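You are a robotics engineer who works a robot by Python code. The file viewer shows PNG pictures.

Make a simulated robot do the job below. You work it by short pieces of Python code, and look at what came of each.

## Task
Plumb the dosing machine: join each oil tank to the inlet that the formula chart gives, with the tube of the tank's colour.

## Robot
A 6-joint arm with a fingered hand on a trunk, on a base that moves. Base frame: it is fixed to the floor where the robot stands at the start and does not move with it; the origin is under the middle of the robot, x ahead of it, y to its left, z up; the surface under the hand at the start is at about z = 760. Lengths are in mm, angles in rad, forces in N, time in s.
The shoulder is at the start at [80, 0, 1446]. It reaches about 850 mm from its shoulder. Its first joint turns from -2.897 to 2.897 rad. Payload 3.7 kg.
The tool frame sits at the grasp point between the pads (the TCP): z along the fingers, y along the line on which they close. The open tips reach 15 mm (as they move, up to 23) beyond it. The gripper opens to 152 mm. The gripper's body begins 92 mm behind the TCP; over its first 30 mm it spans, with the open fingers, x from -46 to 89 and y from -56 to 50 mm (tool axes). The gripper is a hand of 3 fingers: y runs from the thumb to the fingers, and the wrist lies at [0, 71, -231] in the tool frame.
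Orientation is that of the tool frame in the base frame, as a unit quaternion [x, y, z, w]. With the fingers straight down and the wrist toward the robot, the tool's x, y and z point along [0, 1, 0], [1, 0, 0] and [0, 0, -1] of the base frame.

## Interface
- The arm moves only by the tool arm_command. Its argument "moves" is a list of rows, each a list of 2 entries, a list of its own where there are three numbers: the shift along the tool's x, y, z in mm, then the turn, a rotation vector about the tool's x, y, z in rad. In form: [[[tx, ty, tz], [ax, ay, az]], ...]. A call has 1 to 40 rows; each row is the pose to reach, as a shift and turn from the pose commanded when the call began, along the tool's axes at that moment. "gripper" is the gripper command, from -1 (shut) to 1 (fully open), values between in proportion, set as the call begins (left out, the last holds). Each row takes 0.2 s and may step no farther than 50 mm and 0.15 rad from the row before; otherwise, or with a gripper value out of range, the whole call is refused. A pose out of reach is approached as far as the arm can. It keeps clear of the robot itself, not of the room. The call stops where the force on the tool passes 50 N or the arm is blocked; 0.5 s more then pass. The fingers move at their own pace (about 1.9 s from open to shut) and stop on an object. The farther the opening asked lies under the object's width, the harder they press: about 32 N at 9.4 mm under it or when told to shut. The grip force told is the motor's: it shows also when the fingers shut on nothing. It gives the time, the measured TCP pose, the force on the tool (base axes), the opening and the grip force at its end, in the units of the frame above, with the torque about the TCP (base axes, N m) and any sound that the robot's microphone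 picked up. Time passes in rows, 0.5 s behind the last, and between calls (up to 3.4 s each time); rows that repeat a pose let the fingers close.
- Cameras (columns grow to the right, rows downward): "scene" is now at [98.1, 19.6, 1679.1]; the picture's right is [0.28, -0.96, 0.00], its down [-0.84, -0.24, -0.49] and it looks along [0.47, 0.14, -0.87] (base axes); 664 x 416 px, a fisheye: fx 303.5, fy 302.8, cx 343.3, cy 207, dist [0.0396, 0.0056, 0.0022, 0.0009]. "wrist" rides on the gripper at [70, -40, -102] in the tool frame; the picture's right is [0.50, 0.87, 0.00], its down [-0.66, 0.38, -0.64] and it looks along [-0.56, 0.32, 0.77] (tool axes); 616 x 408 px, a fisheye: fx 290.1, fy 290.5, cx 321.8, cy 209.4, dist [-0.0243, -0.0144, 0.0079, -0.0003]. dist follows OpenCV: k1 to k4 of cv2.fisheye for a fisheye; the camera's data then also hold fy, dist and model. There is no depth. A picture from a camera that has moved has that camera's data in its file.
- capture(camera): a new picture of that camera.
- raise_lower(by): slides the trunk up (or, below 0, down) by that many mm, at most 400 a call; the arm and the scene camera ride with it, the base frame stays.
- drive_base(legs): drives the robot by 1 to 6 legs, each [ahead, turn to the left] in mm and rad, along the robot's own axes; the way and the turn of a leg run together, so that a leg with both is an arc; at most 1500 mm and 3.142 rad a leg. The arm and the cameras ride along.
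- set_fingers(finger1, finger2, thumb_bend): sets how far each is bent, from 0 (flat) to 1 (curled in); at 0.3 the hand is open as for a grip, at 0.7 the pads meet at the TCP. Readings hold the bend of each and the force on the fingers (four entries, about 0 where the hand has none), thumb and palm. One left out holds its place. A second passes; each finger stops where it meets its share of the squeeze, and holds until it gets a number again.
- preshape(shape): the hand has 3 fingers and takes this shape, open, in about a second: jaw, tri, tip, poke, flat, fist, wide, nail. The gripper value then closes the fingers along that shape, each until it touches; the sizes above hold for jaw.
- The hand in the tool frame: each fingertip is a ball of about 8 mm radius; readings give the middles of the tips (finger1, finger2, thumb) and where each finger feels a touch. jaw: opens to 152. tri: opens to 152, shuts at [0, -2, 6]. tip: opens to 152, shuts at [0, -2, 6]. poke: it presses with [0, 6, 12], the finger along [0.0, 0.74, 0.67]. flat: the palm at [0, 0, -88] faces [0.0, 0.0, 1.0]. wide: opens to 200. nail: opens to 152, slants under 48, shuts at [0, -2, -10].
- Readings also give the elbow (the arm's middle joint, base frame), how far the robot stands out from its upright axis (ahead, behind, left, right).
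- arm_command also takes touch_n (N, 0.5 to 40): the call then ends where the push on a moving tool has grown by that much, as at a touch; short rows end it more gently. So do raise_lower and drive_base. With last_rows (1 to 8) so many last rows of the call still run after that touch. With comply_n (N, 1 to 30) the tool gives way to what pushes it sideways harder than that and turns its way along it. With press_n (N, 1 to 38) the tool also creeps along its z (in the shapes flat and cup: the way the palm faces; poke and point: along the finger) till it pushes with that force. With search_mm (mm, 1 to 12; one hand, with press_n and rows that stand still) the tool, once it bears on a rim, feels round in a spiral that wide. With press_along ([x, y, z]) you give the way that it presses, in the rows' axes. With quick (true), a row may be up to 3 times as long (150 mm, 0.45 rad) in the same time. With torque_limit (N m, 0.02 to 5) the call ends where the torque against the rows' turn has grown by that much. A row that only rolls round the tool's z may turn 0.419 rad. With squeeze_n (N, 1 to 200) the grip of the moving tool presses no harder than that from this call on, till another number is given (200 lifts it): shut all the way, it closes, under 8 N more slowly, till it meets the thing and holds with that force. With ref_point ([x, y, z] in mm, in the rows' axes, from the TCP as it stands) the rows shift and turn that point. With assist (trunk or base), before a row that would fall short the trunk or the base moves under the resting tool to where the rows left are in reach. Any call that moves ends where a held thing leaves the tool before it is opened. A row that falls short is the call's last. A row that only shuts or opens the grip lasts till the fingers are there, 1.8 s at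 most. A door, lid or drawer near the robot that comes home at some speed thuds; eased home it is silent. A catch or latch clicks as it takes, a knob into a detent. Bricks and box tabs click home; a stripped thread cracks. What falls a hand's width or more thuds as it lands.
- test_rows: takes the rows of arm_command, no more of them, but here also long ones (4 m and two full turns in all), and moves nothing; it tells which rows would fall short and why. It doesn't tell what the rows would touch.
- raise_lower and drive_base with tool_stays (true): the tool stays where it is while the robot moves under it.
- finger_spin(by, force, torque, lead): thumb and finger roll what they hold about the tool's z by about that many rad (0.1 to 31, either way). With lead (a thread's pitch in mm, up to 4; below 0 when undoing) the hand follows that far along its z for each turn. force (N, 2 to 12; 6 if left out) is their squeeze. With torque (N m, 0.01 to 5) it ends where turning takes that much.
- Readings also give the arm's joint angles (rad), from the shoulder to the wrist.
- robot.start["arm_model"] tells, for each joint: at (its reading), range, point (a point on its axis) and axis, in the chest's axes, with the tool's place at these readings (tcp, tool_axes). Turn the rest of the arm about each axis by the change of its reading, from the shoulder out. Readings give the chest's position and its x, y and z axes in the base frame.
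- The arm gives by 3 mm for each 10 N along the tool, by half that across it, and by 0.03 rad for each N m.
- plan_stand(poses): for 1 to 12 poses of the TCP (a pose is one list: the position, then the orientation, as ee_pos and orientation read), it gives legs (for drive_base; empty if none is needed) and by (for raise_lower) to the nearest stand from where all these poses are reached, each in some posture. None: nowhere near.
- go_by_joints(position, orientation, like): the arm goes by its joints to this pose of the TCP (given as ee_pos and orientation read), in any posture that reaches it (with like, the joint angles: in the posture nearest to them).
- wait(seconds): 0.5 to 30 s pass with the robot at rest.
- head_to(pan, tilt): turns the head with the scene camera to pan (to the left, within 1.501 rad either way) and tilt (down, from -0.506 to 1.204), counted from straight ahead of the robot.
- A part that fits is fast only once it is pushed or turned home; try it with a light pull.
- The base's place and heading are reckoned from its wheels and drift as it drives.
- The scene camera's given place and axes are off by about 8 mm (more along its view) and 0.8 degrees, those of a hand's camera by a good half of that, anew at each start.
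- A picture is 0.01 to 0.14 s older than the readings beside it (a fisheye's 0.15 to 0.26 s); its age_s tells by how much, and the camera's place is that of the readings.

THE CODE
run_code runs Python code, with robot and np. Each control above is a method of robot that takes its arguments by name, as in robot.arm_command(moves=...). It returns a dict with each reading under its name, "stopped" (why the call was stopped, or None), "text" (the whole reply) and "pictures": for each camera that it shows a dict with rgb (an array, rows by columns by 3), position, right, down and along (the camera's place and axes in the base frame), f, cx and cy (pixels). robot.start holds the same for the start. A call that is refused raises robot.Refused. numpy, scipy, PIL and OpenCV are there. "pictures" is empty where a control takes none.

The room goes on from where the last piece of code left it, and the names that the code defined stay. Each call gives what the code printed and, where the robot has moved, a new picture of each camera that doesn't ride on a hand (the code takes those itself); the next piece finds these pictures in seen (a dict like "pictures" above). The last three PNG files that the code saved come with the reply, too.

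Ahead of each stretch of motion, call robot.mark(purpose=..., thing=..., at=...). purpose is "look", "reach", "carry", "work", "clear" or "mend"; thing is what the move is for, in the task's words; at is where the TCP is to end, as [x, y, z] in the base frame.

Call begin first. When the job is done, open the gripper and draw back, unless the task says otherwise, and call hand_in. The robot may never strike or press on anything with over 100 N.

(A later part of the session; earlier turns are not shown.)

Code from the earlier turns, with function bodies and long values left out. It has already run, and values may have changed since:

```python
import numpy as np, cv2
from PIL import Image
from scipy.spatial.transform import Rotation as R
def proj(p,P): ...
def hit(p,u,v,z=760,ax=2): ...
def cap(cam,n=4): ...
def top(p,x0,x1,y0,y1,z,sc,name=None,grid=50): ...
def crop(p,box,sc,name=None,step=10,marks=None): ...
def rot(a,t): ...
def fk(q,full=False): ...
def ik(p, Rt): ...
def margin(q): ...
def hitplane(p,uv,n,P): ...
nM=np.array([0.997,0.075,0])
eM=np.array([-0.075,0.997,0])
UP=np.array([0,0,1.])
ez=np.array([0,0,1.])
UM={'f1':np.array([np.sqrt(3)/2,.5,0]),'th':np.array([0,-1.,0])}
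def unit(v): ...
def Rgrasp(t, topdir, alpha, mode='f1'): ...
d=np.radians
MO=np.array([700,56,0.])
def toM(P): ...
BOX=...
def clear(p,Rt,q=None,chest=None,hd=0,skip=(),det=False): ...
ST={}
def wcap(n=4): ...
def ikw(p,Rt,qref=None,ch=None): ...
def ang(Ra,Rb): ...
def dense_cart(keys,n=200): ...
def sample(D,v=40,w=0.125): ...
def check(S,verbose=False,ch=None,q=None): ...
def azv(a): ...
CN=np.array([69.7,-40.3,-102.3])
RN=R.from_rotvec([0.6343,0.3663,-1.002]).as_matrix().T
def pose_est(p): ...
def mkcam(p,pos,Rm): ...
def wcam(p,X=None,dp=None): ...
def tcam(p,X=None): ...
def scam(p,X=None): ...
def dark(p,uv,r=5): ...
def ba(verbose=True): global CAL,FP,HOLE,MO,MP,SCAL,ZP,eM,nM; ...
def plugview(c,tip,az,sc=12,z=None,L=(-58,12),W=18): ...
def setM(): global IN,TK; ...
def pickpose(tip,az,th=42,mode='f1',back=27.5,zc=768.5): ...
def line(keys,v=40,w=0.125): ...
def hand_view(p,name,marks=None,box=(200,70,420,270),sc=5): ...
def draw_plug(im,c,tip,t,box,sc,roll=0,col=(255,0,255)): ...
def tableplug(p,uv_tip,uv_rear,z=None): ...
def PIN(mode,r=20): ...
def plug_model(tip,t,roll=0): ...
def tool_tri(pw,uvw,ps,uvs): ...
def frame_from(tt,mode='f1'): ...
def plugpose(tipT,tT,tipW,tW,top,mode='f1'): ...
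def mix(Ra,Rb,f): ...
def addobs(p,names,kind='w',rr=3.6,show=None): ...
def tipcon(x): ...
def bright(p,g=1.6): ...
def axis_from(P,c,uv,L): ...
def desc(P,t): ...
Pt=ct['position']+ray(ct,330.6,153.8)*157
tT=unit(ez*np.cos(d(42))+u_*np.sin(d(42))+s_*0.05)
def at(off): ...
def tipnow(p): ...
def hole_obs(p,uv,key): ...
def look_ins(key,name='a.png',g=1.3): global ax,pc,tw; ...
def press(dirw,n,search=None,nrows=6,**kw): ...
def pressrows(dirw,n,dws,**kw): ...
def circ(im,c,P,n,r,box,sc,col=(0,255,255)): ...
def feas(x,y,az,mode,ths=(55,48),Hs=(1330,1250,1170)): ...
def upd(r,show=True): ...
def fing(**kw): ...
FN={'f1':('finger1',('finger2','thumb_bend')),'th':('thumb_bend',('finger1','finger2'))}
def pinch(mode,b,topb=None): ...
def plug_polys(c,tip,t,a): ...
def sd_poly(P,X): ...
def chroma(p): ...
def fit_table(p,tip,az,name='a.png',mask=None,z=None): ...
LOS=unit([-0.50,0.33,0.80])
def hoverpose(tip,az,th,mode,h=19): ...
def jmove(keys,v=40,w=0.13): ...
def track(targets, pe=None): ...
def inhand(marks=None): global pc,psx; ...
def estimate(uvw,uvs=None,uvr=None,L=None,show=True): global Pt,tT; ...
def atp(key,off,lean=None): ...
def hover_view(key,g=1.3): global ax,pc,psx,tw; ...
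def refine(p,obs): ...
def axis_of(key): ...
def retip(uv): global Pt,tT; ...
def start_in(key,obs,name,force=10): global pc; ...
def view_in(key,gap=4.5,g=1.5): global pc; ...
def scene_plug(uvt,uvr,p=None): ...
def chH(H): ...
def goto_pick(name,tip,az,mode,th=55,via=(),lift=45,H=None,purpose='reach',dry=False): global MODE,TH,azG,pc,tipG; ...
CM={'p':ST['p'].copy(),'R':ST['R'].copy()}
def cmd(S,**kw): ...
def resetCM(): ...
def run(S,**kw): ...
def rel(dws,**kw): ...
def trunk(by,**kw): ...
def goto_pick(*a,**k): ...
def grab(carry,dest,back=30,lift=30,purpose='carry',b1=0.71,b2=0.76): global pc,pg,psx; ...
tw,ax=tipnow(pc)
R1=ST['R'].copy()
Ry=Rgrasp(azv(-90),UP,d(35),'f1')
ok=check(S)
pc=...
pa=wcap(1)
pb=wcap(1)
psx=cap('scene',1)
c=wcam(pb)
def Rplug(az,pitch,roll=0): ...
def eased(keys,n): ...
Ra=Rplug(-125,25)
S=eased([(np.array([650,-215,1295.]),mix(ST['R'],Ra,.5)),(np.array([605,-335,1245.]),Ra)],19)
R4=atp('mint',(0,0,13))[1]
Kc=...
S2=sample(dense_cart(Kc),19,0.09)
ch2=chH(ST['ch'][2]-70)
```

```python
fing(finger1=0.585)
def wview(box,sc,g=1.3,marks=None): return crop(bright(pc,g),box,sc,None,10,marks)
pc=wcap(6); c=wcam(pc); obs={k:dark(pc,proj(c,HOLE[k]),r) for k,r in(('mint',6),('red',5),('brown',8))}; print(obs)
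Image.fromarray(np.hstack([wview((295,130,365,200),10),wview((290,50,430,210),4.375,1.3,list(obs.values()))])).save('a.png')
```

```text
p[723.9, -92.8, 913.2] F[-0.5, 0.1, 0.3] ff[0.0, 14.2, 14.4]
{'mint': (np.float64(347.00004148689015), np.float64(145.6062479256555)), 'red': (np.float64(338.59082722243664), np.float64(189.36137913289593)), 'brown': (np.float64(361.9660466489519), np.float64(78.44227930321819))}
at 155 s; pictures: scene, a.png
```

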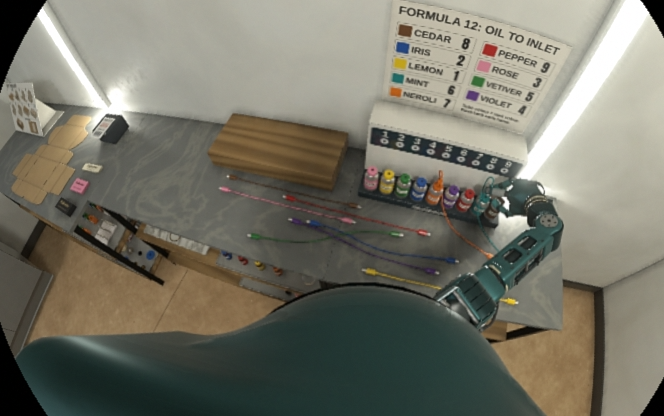

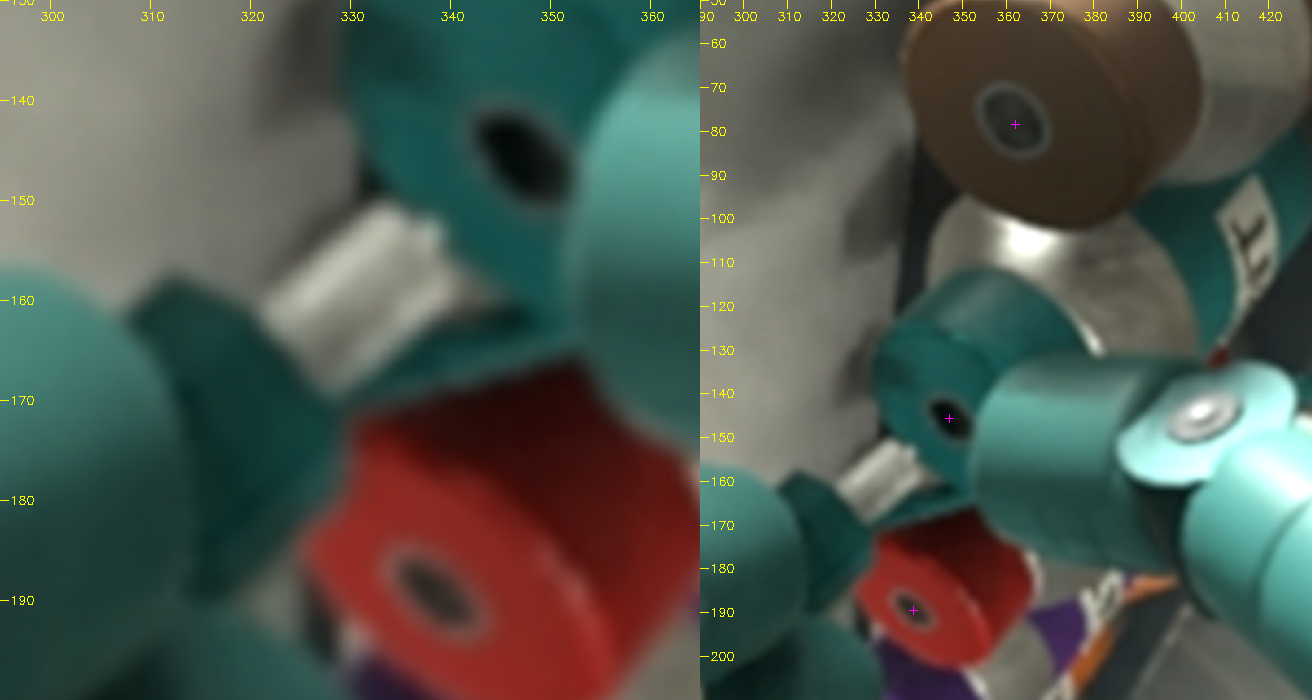

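```python
def retip(uv,s_tip=None):
    global Pt,tT
    ct=tcam(pc); Q=Pt-tT*29; u=UM[MODE]; s=np.cross(ez,u)
    P=hitplane(ct,uv,s,Pt if s_tip is None else s*s_tip); tT=unit(P-Q); Pt=P
    print('u,s,z',np.round([Pt@u,Pt@s,Pt[2]],1),'alpha',round(np.degrees(np.arctan2(tT@u,tT[2])),1),'side',round(np.degrees(np.arcsin(tT@s)),1),'L',round(np.linalg.norm(P-ct['position']),1))
def holes_seen(keys):
    c=wcam(pc); D={}
    for k in keys:
        uv=proj(c,HOLE[k]); r=max(3,int(round(3.3*290/np.linalg.norm(HOLE[k]-c['position'])))); D[k]=dark(pc,uv,r); 
        if np.hypot(*(D[k]-uv))>5: print('?',k,uv,D[k])
    return D
def probe(key,obs,name,bias=0.4,tn=2.5,extra=(0,0,0)):
    t,Rt=refine(pc,obs); a=axis_of(key); H=HOLE[key]; tip=t+Rt@Pt
    Rn=R.from_rotvec(np.cross(Rt@tT,a)).as_matrix()@Rt; h=(H-tip)@a
    l=Rt@LOS; l=unit(l-a*(l@a)); H=H+l*bias+np.array(extra); print('off',((H-tip)-a*h).round(1),'h',round(h,1),'turn',round(np.degrees(ang(Rn,Rt)),1))
    CM['p']=0.5*(CM['p']+t)
    hs=[x for x in(h-1,h-2.5,h-4.5,h-7,h-10) if x>6.5]+[k for k in(6,5,4,3,2,1,0,-1.2,-2.4,-3.6) if k<h+0.5]
    T=[(H-a*k-Rn@Pt,Rn) for k in hs]
    if len(T)>12: T[0]=((T[0][0]+t)/2,mix(Rt,Rn,.5))
    robot.mark(purpose='work',thing=name,at=(H+a*8.7-Rn@Pt).round().tolist())
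    cmd(T,touch_n=tn); look(key,[k for k in obs if k!=key])
def look(key,others=(),g=1.6):
    global pc,tw,ax,fixp
    pc=wcap(6); t,Rt=refine(pc,holes_seen(others)) if others else pose_est(pc); fixp=(t,Rt); c=mkcam(pc,t+Rt@(CN+CAL[:3]),Rt@RN@R.from_rotvec(CAL[3:6]).as_matrix())
    H=HOLE[key]; a=axis_of(key); tw=t+Rt@Pt; ax=Rt@tT; print('tip-hole n,e,z',np.round([(tw-H)@nM,(tw-H)@eM,(tw-H)[2]],1))
    u,v=proj(tcam(pc),Pt); box=np.array([u-35,v-30,u+30,v+35]).round()
    im=crop(bright(pc,g),box,9); im2=draw_plug(im.copy(),tcam(pc),Pt,tT,box,9); circ(im2,c,H,a,4.1,box,9); Image.fromarray(np.hstack([im,im2])).save('a.png')
retip((333,158),2.9)
probe('mint',obs,'push the mint plug into the MINT tank')
```

```text
u,s,z [11.6  2.9 26.6] alpha 49.5 side 1.4 L 150.2
pose fix [-0.4 -0.8  0.1]
off [-0.4  3.9  0. ] h 14.1 turn 7.7
p[720.0, -91.4, 901.3] F[-0.2, -1.2, 1.3] ff[0.0, 14.3, 14.5] STOP in row 10: the force on the tool changed by as much as was ask
pose fix [ 0.1 -0.7 -0.4]
tip-hole n,e,z [-0.9  1.   3.6]
at 157 s; pictures: scene, a.png
```

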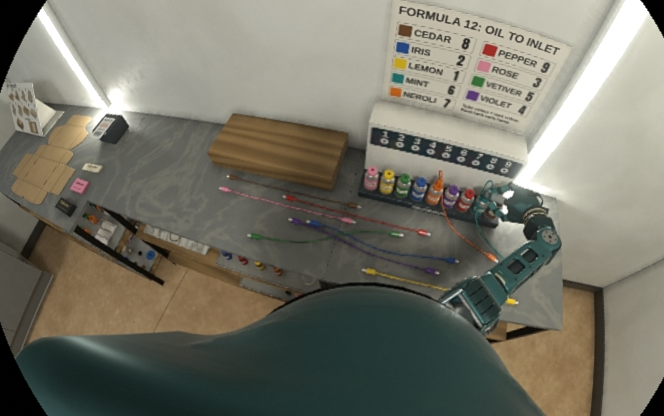

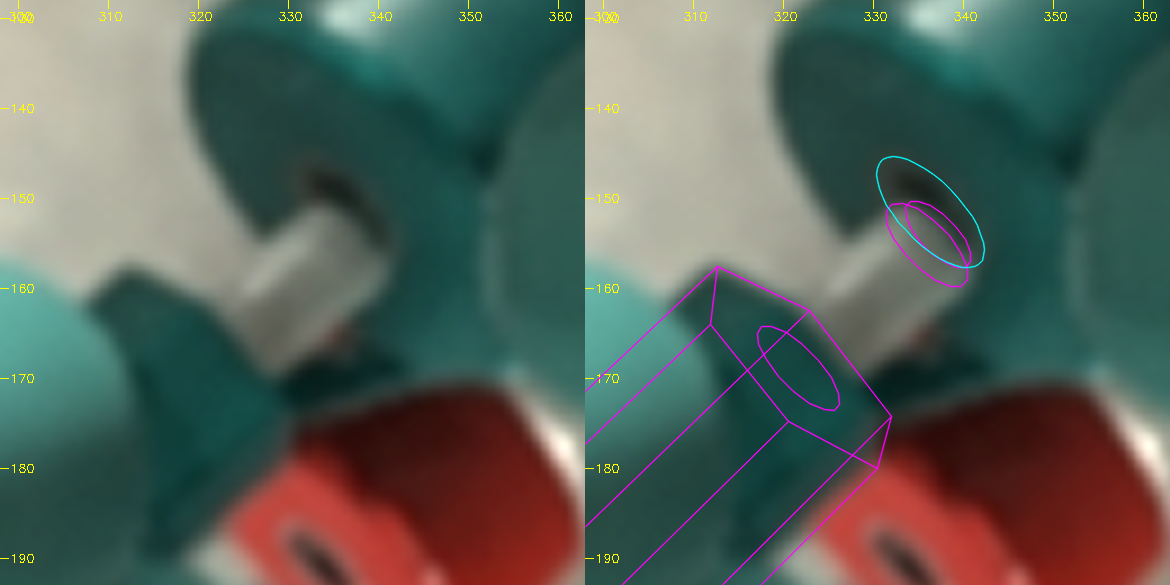

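```python
def nudge(key,uv_end=None,uv_hole=None,tn=3.5,others=(),off=None,depth=8):
    global Pt
    t,Rt=fixp; c=mkcam(pc,t+Rt@(CN+CAL[:3]),Rt@RN@R.from_rotvec(CAL[3:6]).as_matrix()); a=axis_of(key); H=HOLE[key]
    if off is None:
        E=hitplane(c,uv_end if uv_end is not None else proj(tcam(pc),Pt+tT*3.3),a,H); Hh=H if uv_hole is None else hitplane(c,uv_hole,a,H); off=Hh-E
    print('shift',np.round(off,1))
    rel([off*.4-a*2.2,off*1.15-a*2.2,off-a*1]+[off+a*k for k in np.arange(0,depth+.1,1.0)],touch_n=tn); look(key,others)
nudge('mint',(336.7,154.8),(336.2,151.3),others=['red','brown'])
```

```text
shift [ 0.7 -2.9  0. ]
p[721.2, -94.7, 897.1] F[0.1, 1.0, 1.0] ff[0.0, 14.6, 14.4] STOP in row 11: the force on the tool changed by as much as was ask
pose fix [ 0.3  0.2 -0.7]
tip-hole n,e,z [-0.5 -1.7 -0.6]
at 160 s; pictures: scene, a.png
```

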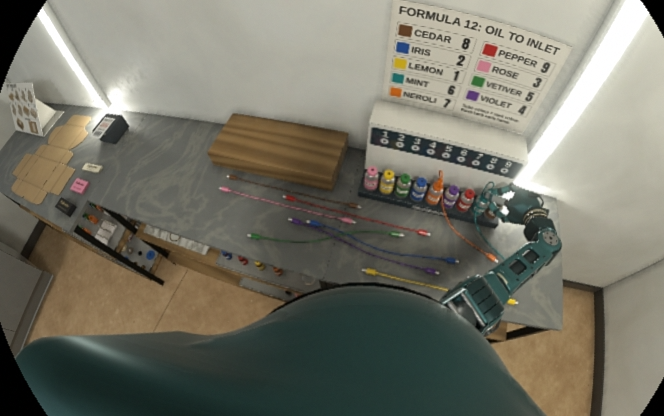

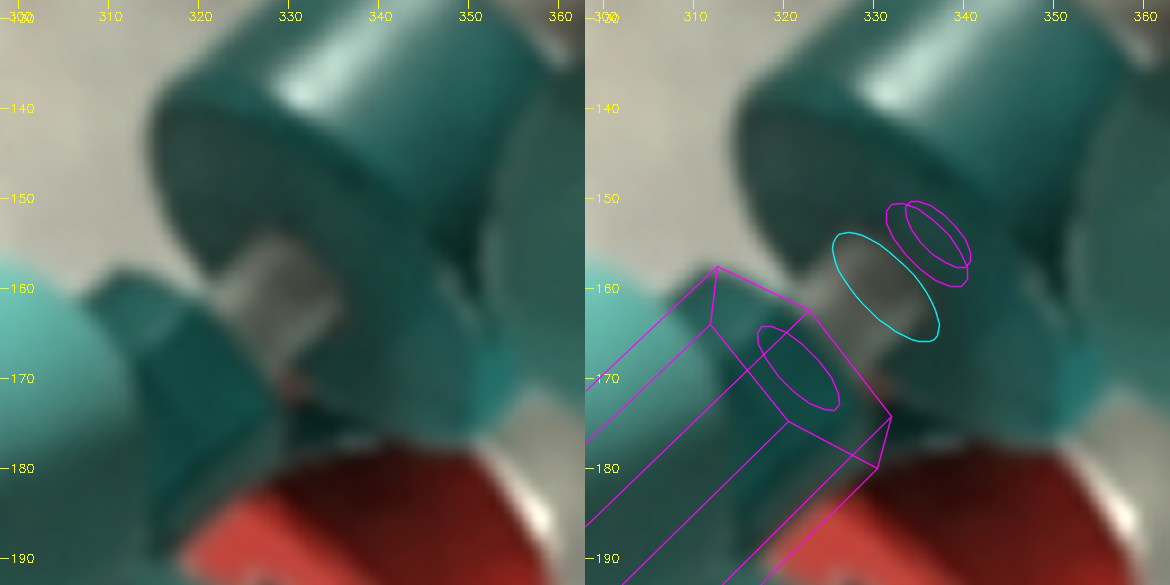

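```python
def pressrows(dirw,n,dws,**kw):
    a=(CM['R'].T@unit(dirw)).round(4).tolist()
    r=upd(robot.arm_command(moves=[[(CM['R'].T@np.array(x,float)).round(2).tolist(),[0,0,0]] for x in dws],press_n=n,press_along=a,**kw)); return r
p_b=ST['p'].copy()
e=azv(200)*1.3
r=pressrows(-UP,11,[e*k for k in(.2,.4,.6,.8,1,1,1,1)]); print(ST['p']-p_b)
look('mint',['red','brown'])
```

```text
p[719.1, -97.1, 892.6] F[0.9, 0.5, 10.2] ff[0.0, 14.5, 13.5]
[-2.1 -2.4 -4.5]
? red [324.135 200.801] (np.float64(318.40167364016736), np.float64(209.407949790795))
pose fix [ 2.6  4.7 -4.6]
tip-hole n,e,z [ 0.9  1.4 -9.5]
at 162 s; pictures: scene, a.png
```

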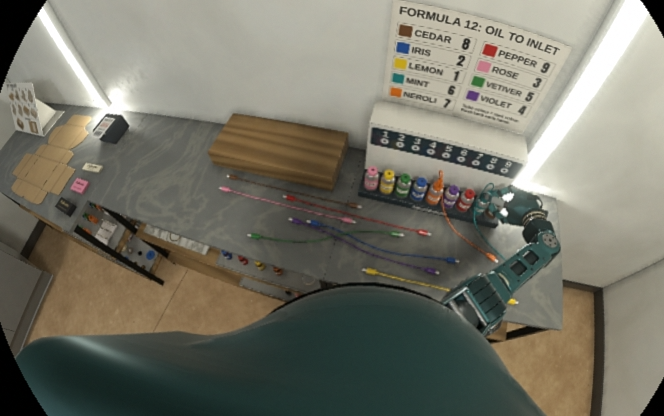

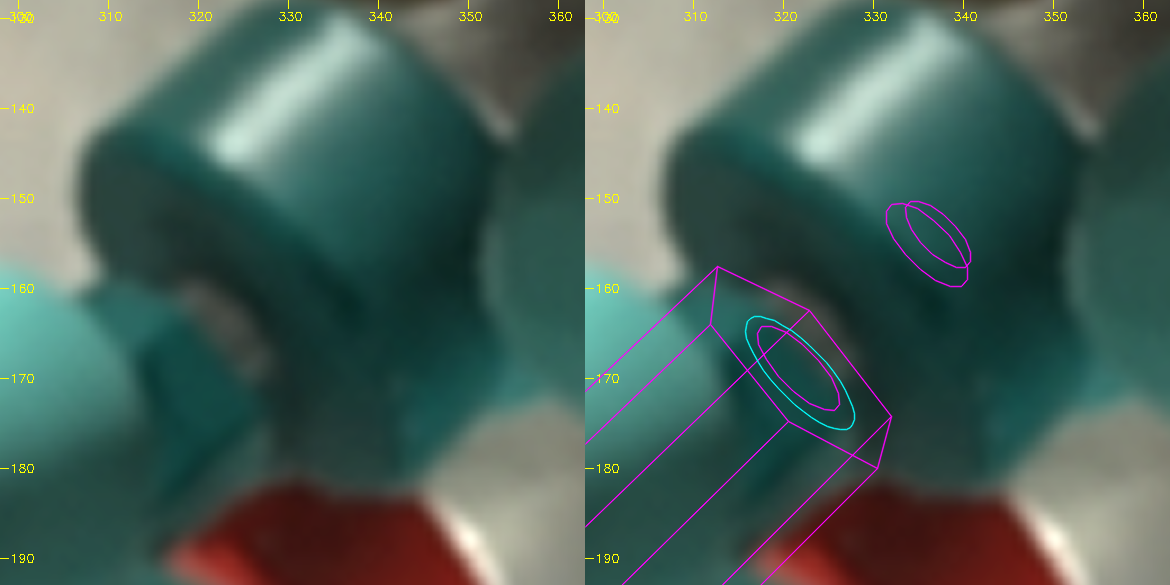

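```python
def holes_seen(keys):
    c=wcam(pc); D={}
    for k in keys:
        uv=proj(c,HOLE[k]); r=max(3,int(round(3.3*290/np.linalg.norm(HOLE[k]-c['position']))))
        if not(8<uv[0]<608 and 8<uv[1]<400): continue
        x=dark(pc,uv,r)
        if np.hypot(*(x-uv))<4.5: D[k]=x
    return D
_refine=refine
def refine(p,obs): return _refine(p,obs) if obs else pose_est(p)
p_b=ST['p'].copy(); e=azv(200)*0.6
r=pressrows(-UP,16,[e*k for k in(.3,.6,1,1,1,1,1)]); print(ST['p']-p_b)
look('mint',['brown'])
```

```text
p[719.9, -96.9, 885.8] F[1.6, 1.7, 12.3] ff[0.0, 14.5, 14.0] HEARD snap
[ 0.8  0.2 -6.8]
pose fix [-0.2  0.3  0.4]
tip-hole n,e,z [ -1.8  -2.8 -11.7]
at 164 s; pictures: scene, a.png
```

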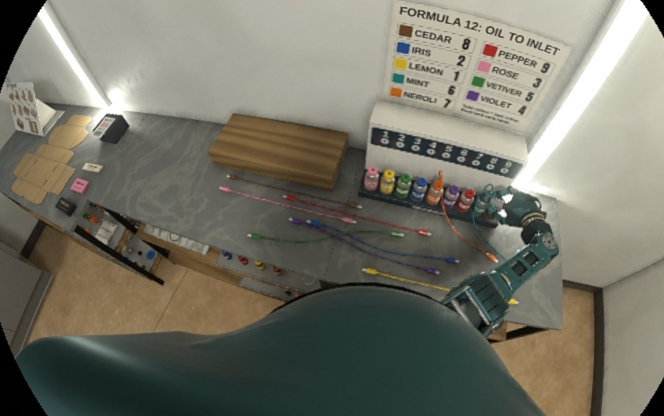

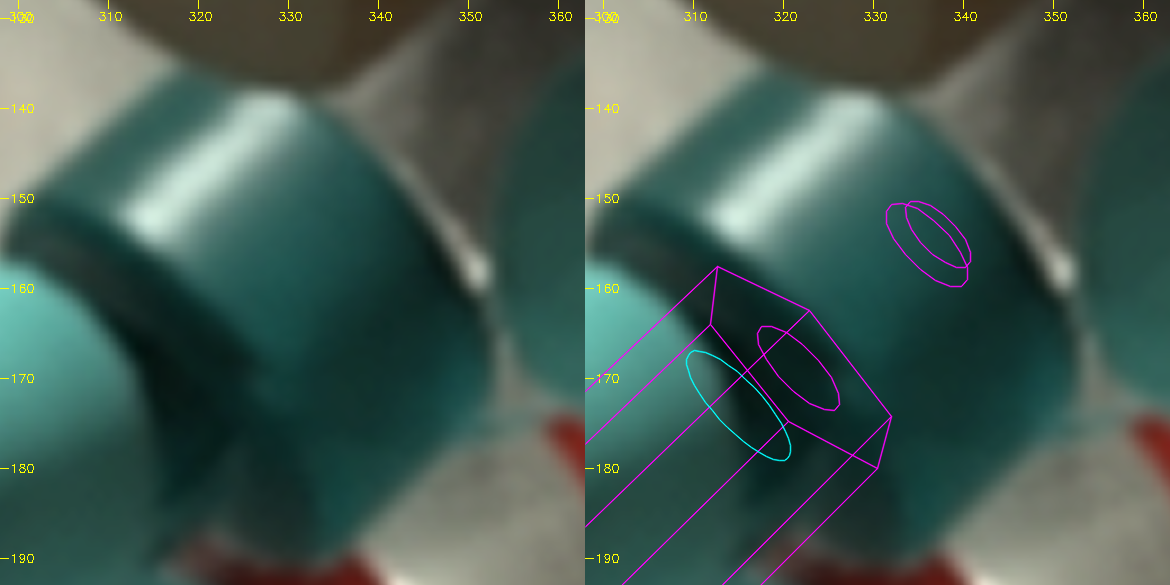

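```python
def pull_release(key,name,back=None,n=4):
    a=axis_of(key); p_b=ST['p'].copy()
    r=pressrows(-a,n,[[0,0,0]]*7); print('pull moved',round((ST['p']-p_b)@-a,1),'F along',round(np.array(r['wrist_force'])@a,1))
    if np.array(r['wrist_force'])@a<2: print('NOT HELD?'); return False
    w=unit(ST['R']@UM[MODE]-a*((ST['R']@UM[MODE])@a))
    back=(w*45-a*50) if back is None else np.array(back,float)
    robot.mark(purpose='clear',thing=name,at=(ST['p']+back).round().tolist())
    pinch(MODE,0.615); resetCM(); R_=ST['R'].copy(); p_=ST['p'].copy()
    S=line([(p_-a*16+w*6,R_),(p_+back,R_)],v=25); 
    if check(S): run(S)
    return True
def table_view(name='a.png',x=(380,800),y=(-450,750),sc=1.3):
    global psx
    psx=cap('scene',5); top(scam(psx),x[0],x[1],y[0],y[1],767,sc,name)
pull_release('mint','mint plug in the MINT tank',back=[-45,-15,55]); 
pc=wcap(); psx=cap('scene',4)
Image.fromarray(np.hstack([crop(bright(pc),(230,30,430,230),3,None,40),crop(psx,(440,170,560,290),5,None,20)])).save('a.png')
```

```text
p[720.3, -93.9, 888.2] F[-0.2, 0.3, -3.1] ff[0.0, 13.2, 13.6]
pull moved 2.4 F along 3.1
p[718.8, -95.2, 890.2] F[0.6, 0.5, 0.9] ff[0.0, 0.1, 0.0]
rows 5 margin 0.35 clear 22.6 dq 0.11 q end [ 0.875  0.528  0.     1.218  1.174 -1.045  2.657]
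p[672.8, -109.0, 945.3] F[0.3, -0.1, 0.0] ff[0.0, 0.0, 0.0]
at 168 s; pictures: scene, a.png
```

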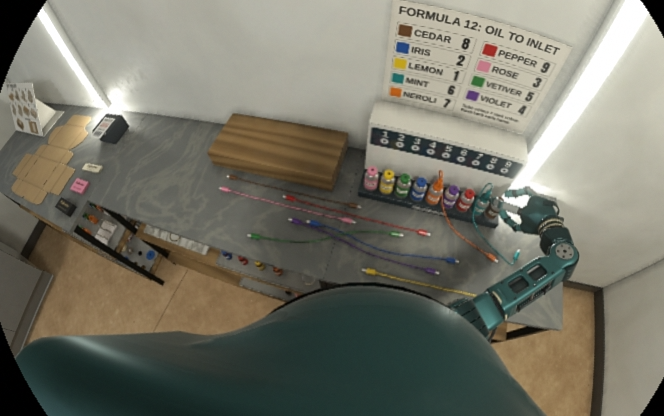

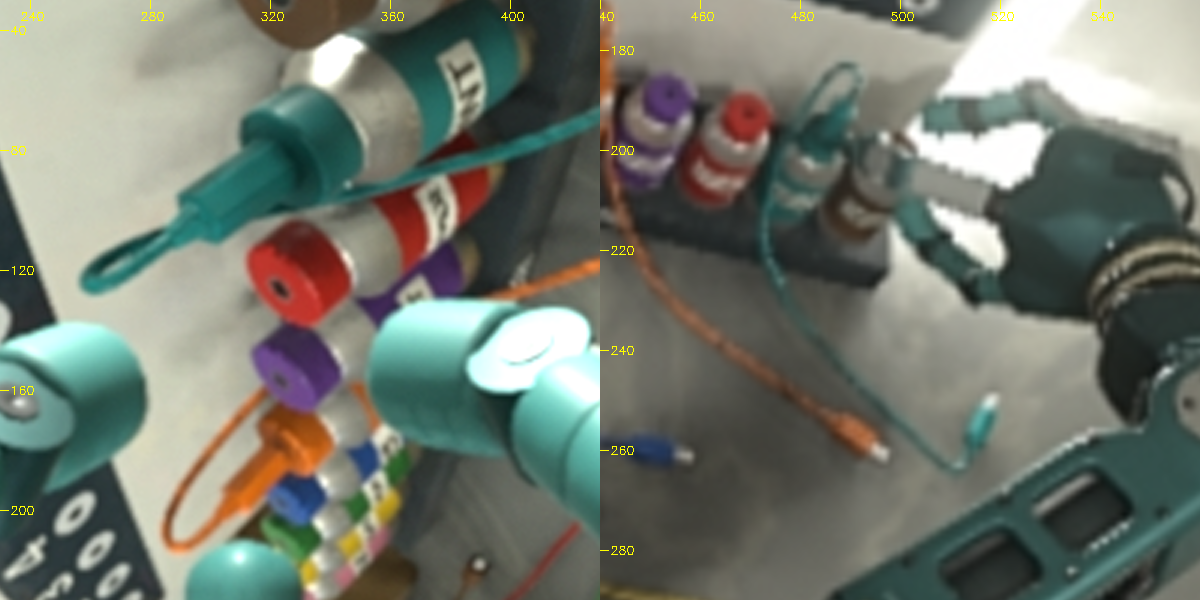

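```python
import inspect
table_view('b.png')
Image.fromarray(cv2.resize(psx['rgb'],None,fx=2.4,fy=2.4,interpolation=cv2.INTER_CUBIC)).save('a.png')
print({k:np.round(v,1) for k,v in HOLE.items()})
```

```text
{'pink': array([700.2, 252.8, 872.1]), 'yellow': array([704.3, 204.9, 872.1]), 'green': array([708.4, 157. , 872.1]), 'blue': array([712.5, 109.1, 872.1]), 'orange': array([716.6,  61.2, 872.1]), 'violet': array([720.7,  13.3, 872.1]), 'red': array([724.8, -34.6, 872.1]), 'mint': array([728.9, -82.5, 872.1]), 'brown': array([ 733. , -130.4,  872.1]), 1: array([761.4, 242.3, 935. ]), 2: array([765.1, 198.3, 935. ]), 3: array([768.9, 154.4, 935. ]), 4: array([772.6, 110.4, 935. ]), 5: array([776.4,  66.5, 935. ]), 6: array([780.2,  22.5, 935. ]), 7: array([783.9, -21.4, 935. ]), 8: array([787.7, -65.4, 935. ]), 9: array([ 791.4, -109.3,  935. ])}
at 168 s; pictures: b.png, a.png
```

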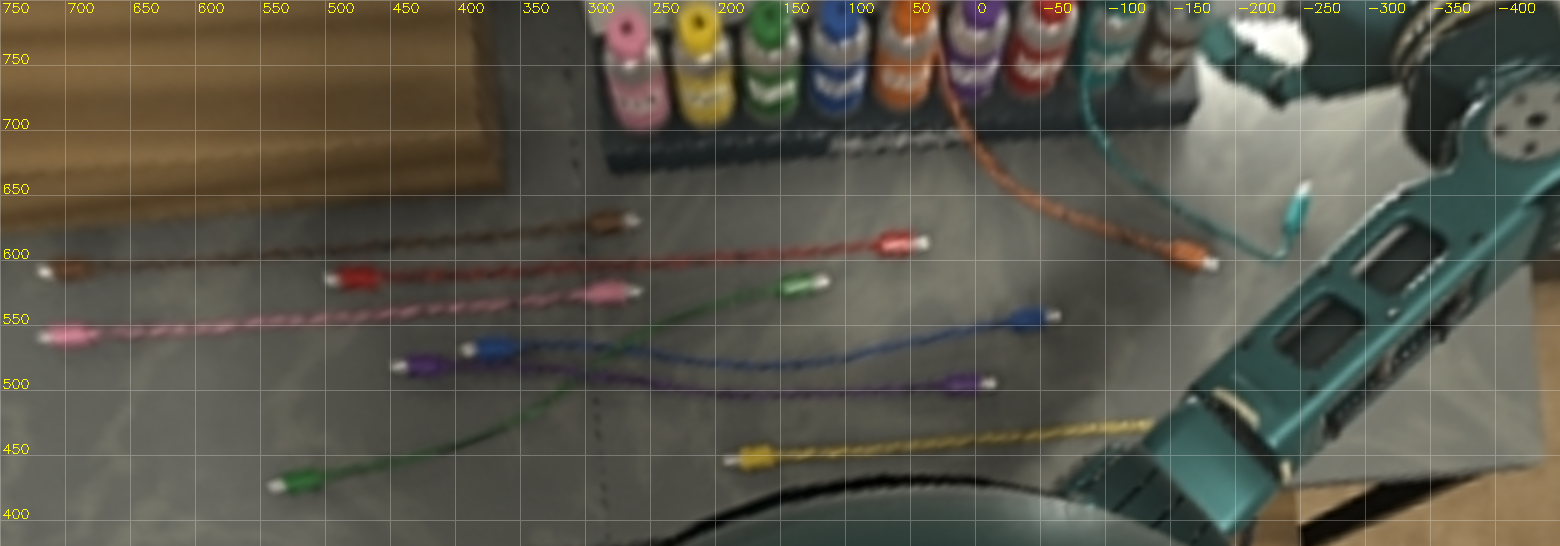

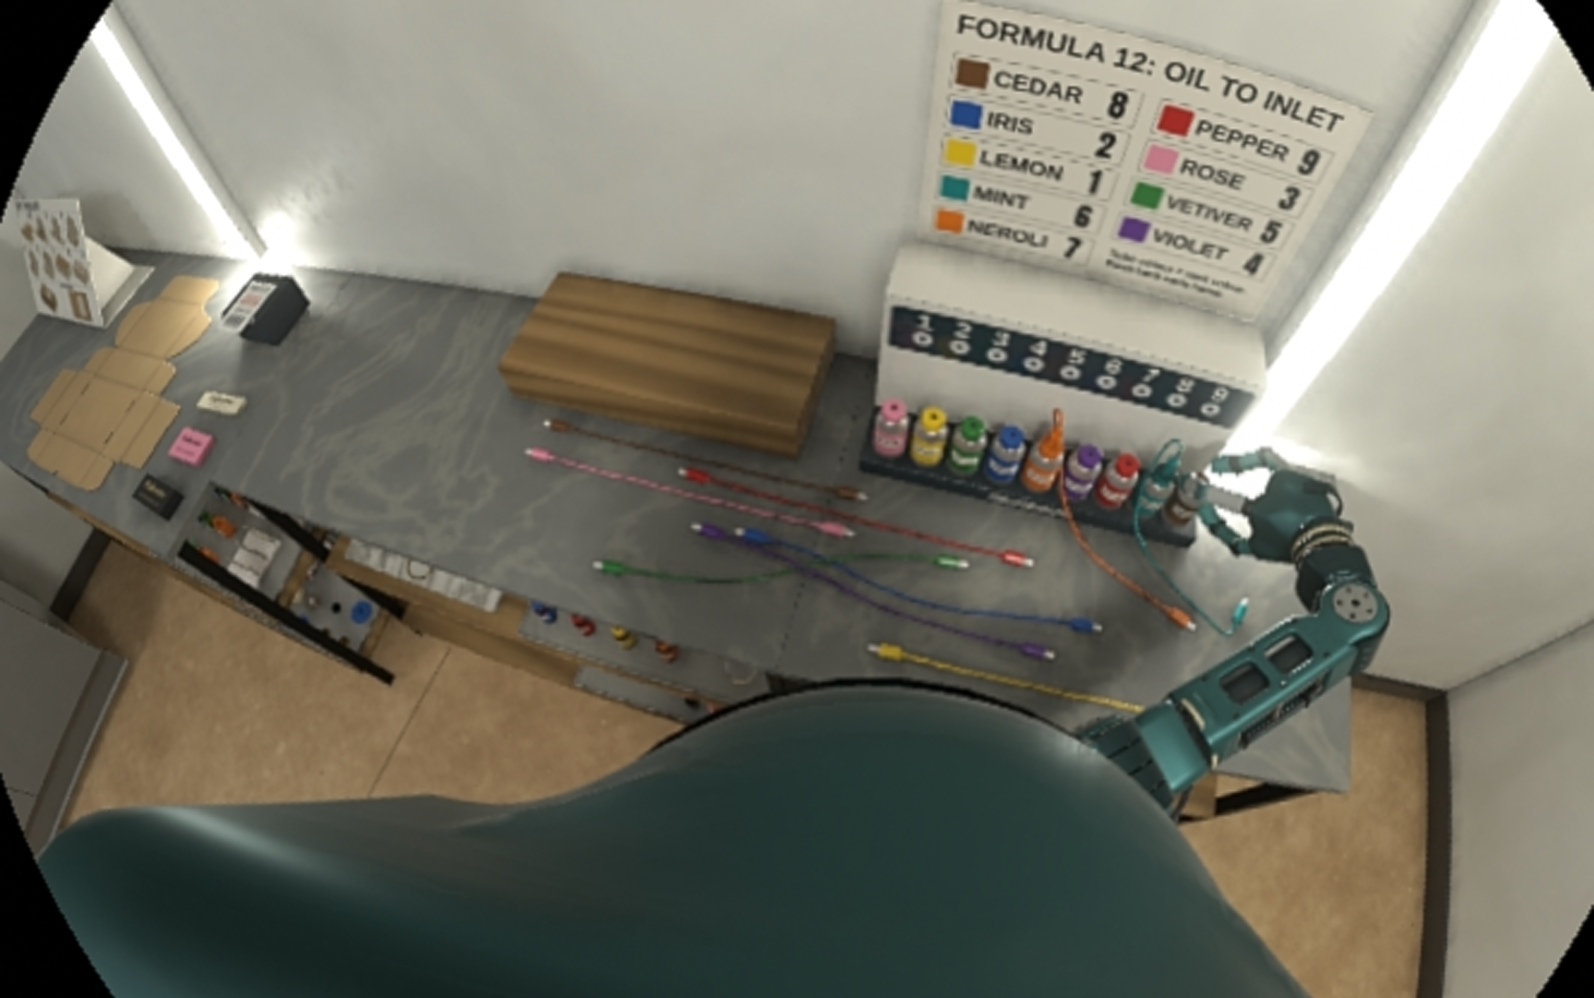

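```python
print(FN)
for th in (55,50,48,45,42,39,36):
  for az in (-85,-79):
    p,Rt=pickpose(np.array([631,262]),az,th,'f1',30,769.8)
    out=[]
    for H in (1330,1250,1200,1150,1100):
        ch=chH(H); q=ikw(p,Rt,None,ch)
        out.append(None if q is None else (round(margin(q),2),round(clear(p,Rt,q,ch,ST['hd']))))
    print(th,az,clear(p,Rt,det=True),out)
```

```text
{'f1': ('finger1', ('finger2', 'thumb_bend')), 'th': ('thumb_bend', ('finger1', 'finger2'))}
55 -85 {'table': (np.float64(14.2), 5), 'body': (np.float64(78.1), 39), 'plate': (np.float64(30.4), 10), 'tanks': (np.float64(47.4), 10), 'caps': (np.float64(55.7), 10), 'wood': (np.float64(-8.8), 14), 'wall': (np.float64(149.6), 39)} [None, (np.float64(-0.1), -9), (np.float64(0.06), -9), (np.float64(0.18), -9), (np.float64(0.29), -9)]
55 -79 {'table': (np.float64(14.2), 5), 'body': (np.float64(89.7), 39), 'plate': (np.float64(35.1), 10), 'tanks': (np.float64(50.7), 0), 'caps': (np.float64(58.8), 0), 'wood': (np.float64(1.1), 13), 'wall': (np.float64(159.9), 39)} [None, (np.float64(0.04), 1), (np.float64(0.18), 1), (np.float64(0.29), 1), (np.float64(0.34), 1)]
50 -85 {'table': (np.float64(16.0), 5), 'body': (np.float64(70.7), 39), 'plate': (np.float64(29.4), 10), 'tanks': (np.float64(46.1), 0), 'caps': (np.float64(54.2), 0), 'wood': (np.float64(-8.8), 14), 'wall': (np.float64(149.6), 39)} [None, (np.float64(-0.04), -9), (np.float64(0.1), -9), (np.float64(0.2), -9), (np.float64(0.3), -9)]
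50 -79 {'table': (np.float64(16.0), 5), 'body': (np.float64(81.9), 39), 'plate': (np.float64(34.0), 10), 'tanks': (np.float64(48.7), 0), 'caps': (np.float64(56.7), 0), 'wood': (np.float64(2.1), 14), 'wall': (np.float64(158.9), 39)} [(np.float64(0.01), 2), (np.float64(0.09), 2), (np.float64(0.21), 2), (np.float64(0.31), 2), (np.float64(0.32), 2)]
48 -85 {'table': (np.float64(16.7), 5), 'body': (np.float64(67.7), 39), 'plate': (np.float64(29.0), 10), 'tanks': (np.float64(45.5), 0), 'caps': (np.float64(53.5), 0), 'wood': (np.float64(-8.8), 14), 'wall': (np.float64(149.6), 39)} [None, (np.float64(-0.01), -9), (np.float64(0.11), -9), (np.float64(0.21), -9), (np.float64(0.3), -9)]
48 -79 {'table': (np.float64(16.7), 5), 'body': (np.float64(78.7), 39), 'plate': (np.float64(33.6), 10), 'tanks': (np.float64(48.0), 0), 'caps': (np.float64(55.9), 0), 'wood': (np.float64(1.9), 14), 'wall': (np.float64(158.4), 39)} [(np.float64(-0.02), 2), (np.float64(0.11), 2), (np.float64(0.22), 2), (np.float64(0.31), 2), (np.float64(0.31), 2)]
45 -85 {'table': (np.float64(17.8), 5), 'body': (np.float64(63.4), 39), 'plate': (np.float64(28.3), 10), 'tanks': (np.float64(44.4), 2), 'caps': (np.float64(52.5), 2), 'wood': (np.float64(-7.9), 14), 'wall': (np.float64(149.6), 39)} [(np.float64(0.03), -8), (np.float64(0.01), -8), (np.float64(0.12), -8), (np.float64(0.21), -8), (np.float64(0.29), -8)]
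45 -79 {'table': (np.float64(17.8), 5), 'body': (np.float64(74.0), 39), 'plate': (np.float64(32.9), 10), 'tanks': (np.float64(46.9), 0), 'caps': (np.float64(54.8), 0), 'wood': (np.float64(1.6), 14), 'wall': (np.float64(157.8), 39)} [(np.float64(-0.04), 2), (np.float64(0.13), 2), (np.float64(0.23), 2), (np.float64(0.32), 2), (np.float64(0.29), 2)]
42 -85 {'table': (np.float64(18.7), 5), 'body': (np.float64(59.1), 39), 'plate': (np.float64(27.7), 10), 'tanks': (np.float64(42.9), 2), 'caps': (np.float64(50.8), 2), 'wood': (np.float64(-5.4), 14), 'wall': (np.float64(149.6), 39)} [(np.float64(-0.03), -5), (np.float64(0.04), -5), (np.float64(0.13), -5), (np.float64(0.22), -5), (np.float64(0.28), -5)]
42 -79 {'table': (np.float64(18.7), 5), 'body': (np.float64(69.3), 39), 'plate': (np.float64(32.3), 10), 'tanks': (np.float64(45.1), 2), 'caps': (np.float64(52.9), 2), 'wood': (np.float64(1.4), 14), 'wall': (np.float64(157.1), 39)} [(np.float64(-0.05), 1), (np.float64(0.15), 1), (np.float64(0.24), 1), (np.float64(0.32), 1), (np.float64(0.28), 1)]
39 -85 {'table': (np.float64(19.7), 5), 'body': (np.float64(55.1), 39), 'plate': (np.float64(27.0), 10), 'tanks': (np.float64(41.6), 2), 'caps': (np.float64(47.5), 39), 'wood': (np.float64(-2.4), 14), 'wall': (np.float64(149.6), 39)} [(np.float64(-0.05), -2), (np.float64(0.06), -2), (np.float64(0.14), -2), (np.float64(0.22), -2), (np.float64(0.27), -2)]
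39 -79 {'table': (np.float64(19.7), 5), 'body': (np.float64(64.8), 39), 'plate': (np.float64(31.6), 10), 'tanks': (np.float64(43.5), 2), 'caps': (np.float64(51.1), 2), 'wood': (np.float64(1.7), 14), 'wall': (np.float64(156.5), 39)} [(np.float64(-0.0), 2), (np.float64(0.17), 2), (np.float64(0.25), 2), (np.float64(0.32), 2), (np.float64(0.26), 2)]
36 -85 {'table': (np.float64(20.5), 5), 'body': (np.float64(51.4), 39), 'plate': (np.float64(26.3), 10), 'tanks': (np.float64(40.6), 2), 'caps': (np.float64(41.9), 39), 'wood': (np.float64(0.8), 14), 'wall': (np.float64(149.5), 39)} [(np.float64(-0.06), 1), (np.float64(0.07), 1), (np.float64(0.15), 1), (np.float64(0.22), 1), (np.float64(0.26), 1)]
36 -79 {'table': (np.float64(20.5), 5), 'body': (np.float64(60.4), 39), 'plate': (np.float64(30.9), 10), 'tanks': (np.float64(42.2), 2), 'caps': (np.float64(48.4), 39), 'wood': (np.float64(2.9), 14), 'wall': (np.float64(155.8), 39)} [(np.float64(0.04), 3), (np.float64(0.19), 3), (np.float64(0.25), 3), (np.float64(0.32), 3), (np.float64(0.25), 3)]
at 168 s; pictures: none, as the robot has not moved
```

```python
s=scam(psx)
im=crop(psx,(300,110,375,215),9,None,10)
# draw the block model
def fromM(n,e,z): return np.array([MO[0],MO[1],0])+nM*n+eM*e+ez*z
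lo,hi=BOX['wood']
for (a,b) in [((lo[0],lo[1],760),(lo[0],lo[1],830)),((lo[0],lo[1],830),(lo[0],lo[1]+200,830)),((lo[0],lo[1],830),(150,lo[1],830)),((lo[0],lo[1],760),(lo[0],lo[1]+200,760))]:
    P=np.array([fromM(*(np.array(a)+(np.array(b)-np.array(a))*k)) for k in np.linspace(0,1,10)])
    uv=(proj(s,P)-[300,110])*9
    cv2.polylines(im,[uv.round().astype(np.int32)],False,(255,0,255),1)
Image.fromarray(im).save('a.png'); print(MO)
MODE='f1'
for H in (1330,1280,1250,1200):
    for lean in (215,228,245):
        p,Rt=atp('brown',(0,0,5),lean); q=ikw(p,Rt,None,chH(H)); print(H,lean,None if q is None else (q,round(margin(q),2),round(clear(p,Rt,q,chH(H),ST['hd']))))
for az in(-77,-75):
  for th in (52,48):
    p,Rt=pickpose(np.array([631,262]),az,th,'f1',30,769.8); print(az,th,clear(p,Rt,det=True)['wood'],[(H,round(margin(ikw(p,Rt,None,chH(H))),2)) for H in(1280,1250,1200)])
for H in(1330,1250):
  for key in (8,):
    for roll in (-15,0,15):
        p,Rt=atp(key,(-5,0,0),roll); q=ikw(p,Rt,None,chH(H)); print('inlet',H,roll,q,round(margin(q),2),clear(p,Rt,det=True)['body'])
```

```text
[716.633  61.216   0.   ]
1330 215 (array([ 0.811,  0.614,  0.   ,  0.91 ,  1.257, -0.725,  2.507]), np.float64(0.5), 27)
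1330 228 None
1330 245 None
1280 215 (array([ 0.811,  0.598,  0.   ,  1.13 ,  1.062, -0.807,  2.776]), np.float64(0.23), 27)
1280 228 (array([ 0.849,  0.808,  0.   ,  0.723,  1.306, -0.981,  2.415]), np.float64(0.59), 26)
1280 245 None
1250 215 (array([ 0.811,  0.607,  0.   ,  1.229,  0.979, -0.863,  2.899]), np.float64(0.1), 27)
1250 228 (array([ 0.849,  0.791,  0.   ,  0.873,  1.225, -1.021,  2.565]), np.float64(0.44), 26)
1250 245 None
1200 215 (array([ 0.811,  0.642,  0.   ,  1.356, -2.263,  0.961, -0.078]), np.float64(-0.0), 27)
1200 228 (array([ 0.849,  0.802,  0.   ,  1.041,  1.131, -1.09 ,  2.755]), np.float64(0.25), 26)
1200 245 None
-77 52 (np.float64(4.2), 13) [(1280, np.float64(0.02)), (1250, np.float64(0.11)), (1200, np.float64(0.23))]
-77 48 (np.float64(5.0), 13) [(1280, np.float64(0.07)), (1250, np.float64(0.15)), (1200, np.float64(0.25))]
-75 52 (np.float64(7.1), 13) [(1280, np.float64(0.06)), (1250, np.float64(0.15)), (1200, np.float64(0.27))]
-75 48 (np.float64(7.5), 13) [(1280, np.float64(0.11)), (1250, np.float64(0.19)), (1200, np.float64(0.29))]
Traceback (most recent call last):
  File "code79", line 21, in <module>
    p,Rt=atp(key,(-5,0,0),roll); q=ikw(p,Rt,None,chH(H)); print('inlet',H,roll,q,round(margin(q),2),clear(p,Rt,det=True)['body'])
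                                                                                       ~~~~~~^^^
  File "code5", line 43, in margin
    i=[0,1,3,4,5,6]; return np.min(np.minimum(q[i]-RNG[i,0],RNG[i,1]-q[i]))
                                              ~^^^
TypeError: 'NoneType' object is not subscriptable
at 168 s; pictures: a.png
```

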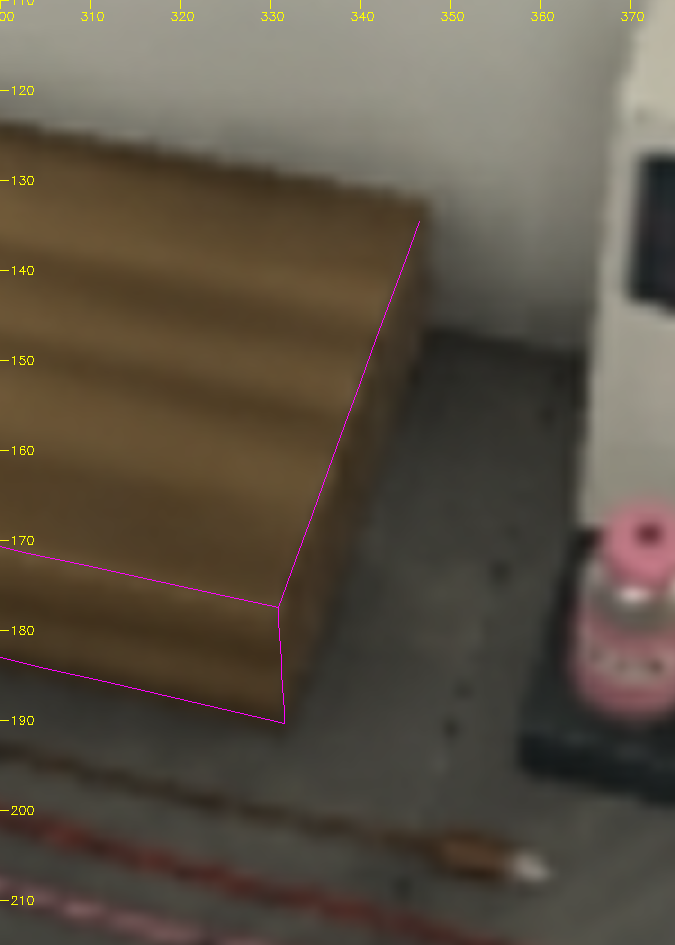

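```python
BOX['wood']=([-31,303,760],[200,740,830])
for key in (1,5,8,9):
  for H in(1400,1330,1250,1200):
    o=[]
    for roll in (-15,0,15,30):
        p,Rt=atp(key,(-5,0,0),roll); q=ikw(p,Rt,None,chH(H)); o.append(None if q is None else (round(float(margin(q)),2),round(float(q[3]),2),round(float(q[5]),2),round(float(q[6]),2)))
    print('inlet',key,H,o)
tipB,azB=scene_plug((360.3,206.7),(347.5,204))
p0,R0=ST['p'],ST['R']; ph,Rh=hoverpose(tipB,-76,50,'f1')
via=[(np.array([640,-20,960.]),mix(R0,Rh,0.3))]
goto_pick('brown tube',tipB,-76,'f1',50,via=via,H=1250,dry=True)
```

```text
inlet 1 1400 [(0.48, 1.23, -1.53, 0.76), (0.46, 1.34, -1.54, 0.86), (0.45, 1.36, -1.56, 0.92), (0.46, 1.3, -1.55, 0.97)]
inlet 1 1330 [(0.33, 1.45, -1.68, 0.96), (0.27, 1.53, -1.73, 1.0), (0.23, 1.54, -1.77, 1.0), (0.22, 1.48, -1.78, 0.99)]
inlet 1 1250 [(0.18, 1.6, -1.83, 1.16), (0.08, 1.66, -1.92, 1.15), (0.01, 1.66, -1.99, 1.09), (-0.01, 1.61, -2.02, 1.01)]
inlet 1 1200 [(0.1, 1.66, -1.91, 1.28), (-0.02, 1.7, -2.03, 1.25), (-0.11, 1.7, -2.12, 1.15), (-0.14, 1.65, -2.15, 1.02)]
inlet 5 1400 [(0.31, 0.81, -1.69, 0.4), (0.32, 1.11, -1.69, 0.51), (0.35, 1.27, -1.66, 0.57), (0.4, 1.33, -1.61, 0.6)]
inlet 5 1330 [(0.15, 1.1, -1.86, 0.63), (0.13, 1.32, -1.87, 0.67), (0.14, 1.45, -1.87, 0.67), (0.17, 1.51, -1.84, 0.64)]
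inlet 5 1250 [(0.02, 1.29, -1.99, 0.85), (-0.04, 1.46, -2.04, 0.84), (-0.07, 1.57, -2.08, 0.78), (-0.06, 1.63, -2.07, 0.68)]
inlet 5 1200 [(-0.05, 1.35, -2.06, 0.98), (-0.12, 1.5, -2.13, 0.95), (-0.18, 1.61, -2.19, 0.86), (-0.19, 1.68, -2.2, 0.71)]
inlet 8 1400 [None, None, (0.41, 0.88, -1.6, 0.27), (0.46, 1.08, -1.55, 0.33)]
inlet 8 1330 [None, (0.19, 0.81, -1.82, 0.33), (0.18, 1.11, -1.83, 0.38), (0.23, 1.28, -1.78, 0.38)]
inlet 8 1250 [(0.06, 0.58, -1.94, 0.39), (-0.0, 1.01, -2.01, 0.5), (-0.02, 1.26, -2.03, 0.49), (0.0, 1.42, -2.0, 0.43)]
inlet 8 1200 [(-0.03, 0.72, -2.04, 0.54), (-0.09, 1.08, -2.1, 0.6), (-0.13, 1.31, -2.13, 0.56), (-0.12, 1.47, -2.12, 0.46)]
inlet 9 1400 [None, None, (0.51, 0.58, -1.5, 0.14), (0.52, 0.92, -1.49, 0.23)]
inlet 9 1330 [None, None, (0.24, 0.92, -1.77, 0.27), (0.28, 1.15, -1.73, 0.29)]
inlet 9 1250 [None, (0.07, 0.73, -1.94, 0.35), (0.03, 1.09, -1.98, 0.38), (0.05, 1.3, -1.96, 0.35)]
inlet 9 1200 [None, (-0.03, 0.82, -2.04, 0.44), (-0.07, 1.14, -2.08, 0.45), (-0.07, 1.34, -2.07, 0.38)]
scene plug [632. 260. 766.] -84 40
trunk drop 83 margin -0.34
row 0 out of reach
row 0 out of reach
at 168 s; pictures: none, as the robot has not moved
```

```python
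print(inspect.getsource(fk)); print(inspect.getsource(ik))
import dis,types,builtins
used=set()
for n,f in list(globals().items()):
    if isinstance(f,types.FunctionType):
        def rec(c):
            for i in dis.get_instructions(c):
                if i.opname=='LOAD_GLOBAL': used.add(i.argval)
            for k in c.co_consts:
                if isinstance(k,types.CodeType): rec(k)
        rec(f.__code__)
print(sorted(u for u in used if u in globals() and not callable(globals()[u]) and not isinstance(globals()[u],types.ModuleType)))
print(robot.start['arm_model'])
```

```text
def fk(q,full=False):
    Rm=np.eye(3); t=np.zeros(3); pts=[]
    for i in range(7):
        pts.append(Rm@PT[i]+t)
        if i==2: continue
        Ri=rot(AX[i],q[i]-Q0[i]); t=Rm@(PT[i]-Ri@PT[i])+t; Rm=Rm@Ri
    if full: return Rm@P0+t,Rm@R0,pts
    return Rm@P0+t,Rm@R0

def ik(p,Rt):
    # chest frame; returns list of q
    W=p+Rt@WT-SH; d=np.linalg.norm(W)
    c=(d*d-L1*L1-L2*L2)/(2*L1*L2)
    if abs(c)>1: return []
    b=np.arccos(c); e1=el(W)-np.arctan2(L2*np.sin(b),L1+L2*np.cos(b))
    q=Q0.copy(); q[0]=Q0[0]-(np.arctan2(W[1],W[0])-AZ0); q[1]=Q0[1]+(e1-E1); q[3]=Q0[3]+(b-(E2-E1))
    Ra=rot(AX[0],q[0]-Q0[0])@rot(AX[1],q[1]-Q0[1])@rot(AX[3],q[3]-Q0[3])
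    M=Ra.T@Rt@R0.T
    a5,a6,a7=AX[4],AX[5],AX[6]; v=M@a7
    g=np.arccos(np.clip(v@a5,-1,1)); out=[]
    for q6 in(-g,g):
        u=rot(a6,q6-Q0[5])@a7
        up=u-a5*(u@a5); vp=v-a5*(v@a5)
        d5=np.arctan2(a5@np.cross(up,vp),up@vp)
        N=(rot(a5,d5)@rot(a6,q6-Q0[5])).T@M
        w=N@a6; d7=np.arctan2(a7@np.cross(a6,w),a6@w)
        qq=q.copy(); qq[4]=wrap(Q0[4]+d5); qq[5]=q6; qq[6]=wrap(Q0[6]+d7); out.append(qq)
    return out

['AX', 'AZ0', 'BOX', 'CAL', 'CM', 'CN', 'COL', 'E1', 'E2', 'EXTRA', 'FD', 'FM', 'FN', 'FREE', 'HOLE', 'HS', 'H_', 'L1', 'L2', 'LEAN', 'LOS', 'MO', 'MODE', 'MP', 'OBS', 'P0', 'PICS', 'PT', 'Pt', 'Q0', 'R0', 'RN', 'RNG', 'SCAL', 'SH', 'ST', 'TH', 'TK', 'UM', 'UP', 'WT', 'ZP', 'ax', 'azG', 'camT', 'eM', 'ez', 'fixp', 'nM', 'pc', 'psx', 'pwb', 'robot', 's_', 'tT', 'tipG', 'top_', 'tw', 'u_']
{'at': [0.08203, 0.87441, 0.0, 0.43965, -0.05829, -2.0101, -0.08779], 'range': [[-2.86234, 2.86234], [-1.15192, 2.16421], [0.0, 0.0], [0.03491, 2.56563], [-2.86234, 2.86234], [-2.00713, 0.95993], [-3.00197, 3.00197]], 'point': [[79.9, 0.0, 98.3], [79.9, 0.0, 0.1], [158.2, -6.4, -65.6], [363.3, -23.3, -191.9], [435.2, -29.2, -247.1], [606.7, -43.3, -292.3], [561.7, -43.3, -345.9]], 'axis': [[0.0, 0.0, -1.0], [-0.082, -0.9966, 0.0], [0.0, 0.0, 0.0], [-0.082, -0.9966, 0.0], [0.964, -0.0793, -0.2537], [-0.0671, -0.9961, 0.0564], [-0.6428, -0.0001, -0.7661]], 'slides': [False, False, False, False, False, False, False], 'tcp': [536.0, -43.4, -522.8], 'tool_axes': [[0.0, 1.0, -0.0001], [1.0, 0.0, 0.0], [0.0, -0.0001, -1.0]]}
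at 168 s; pictures: none, as the robot has not moved
```

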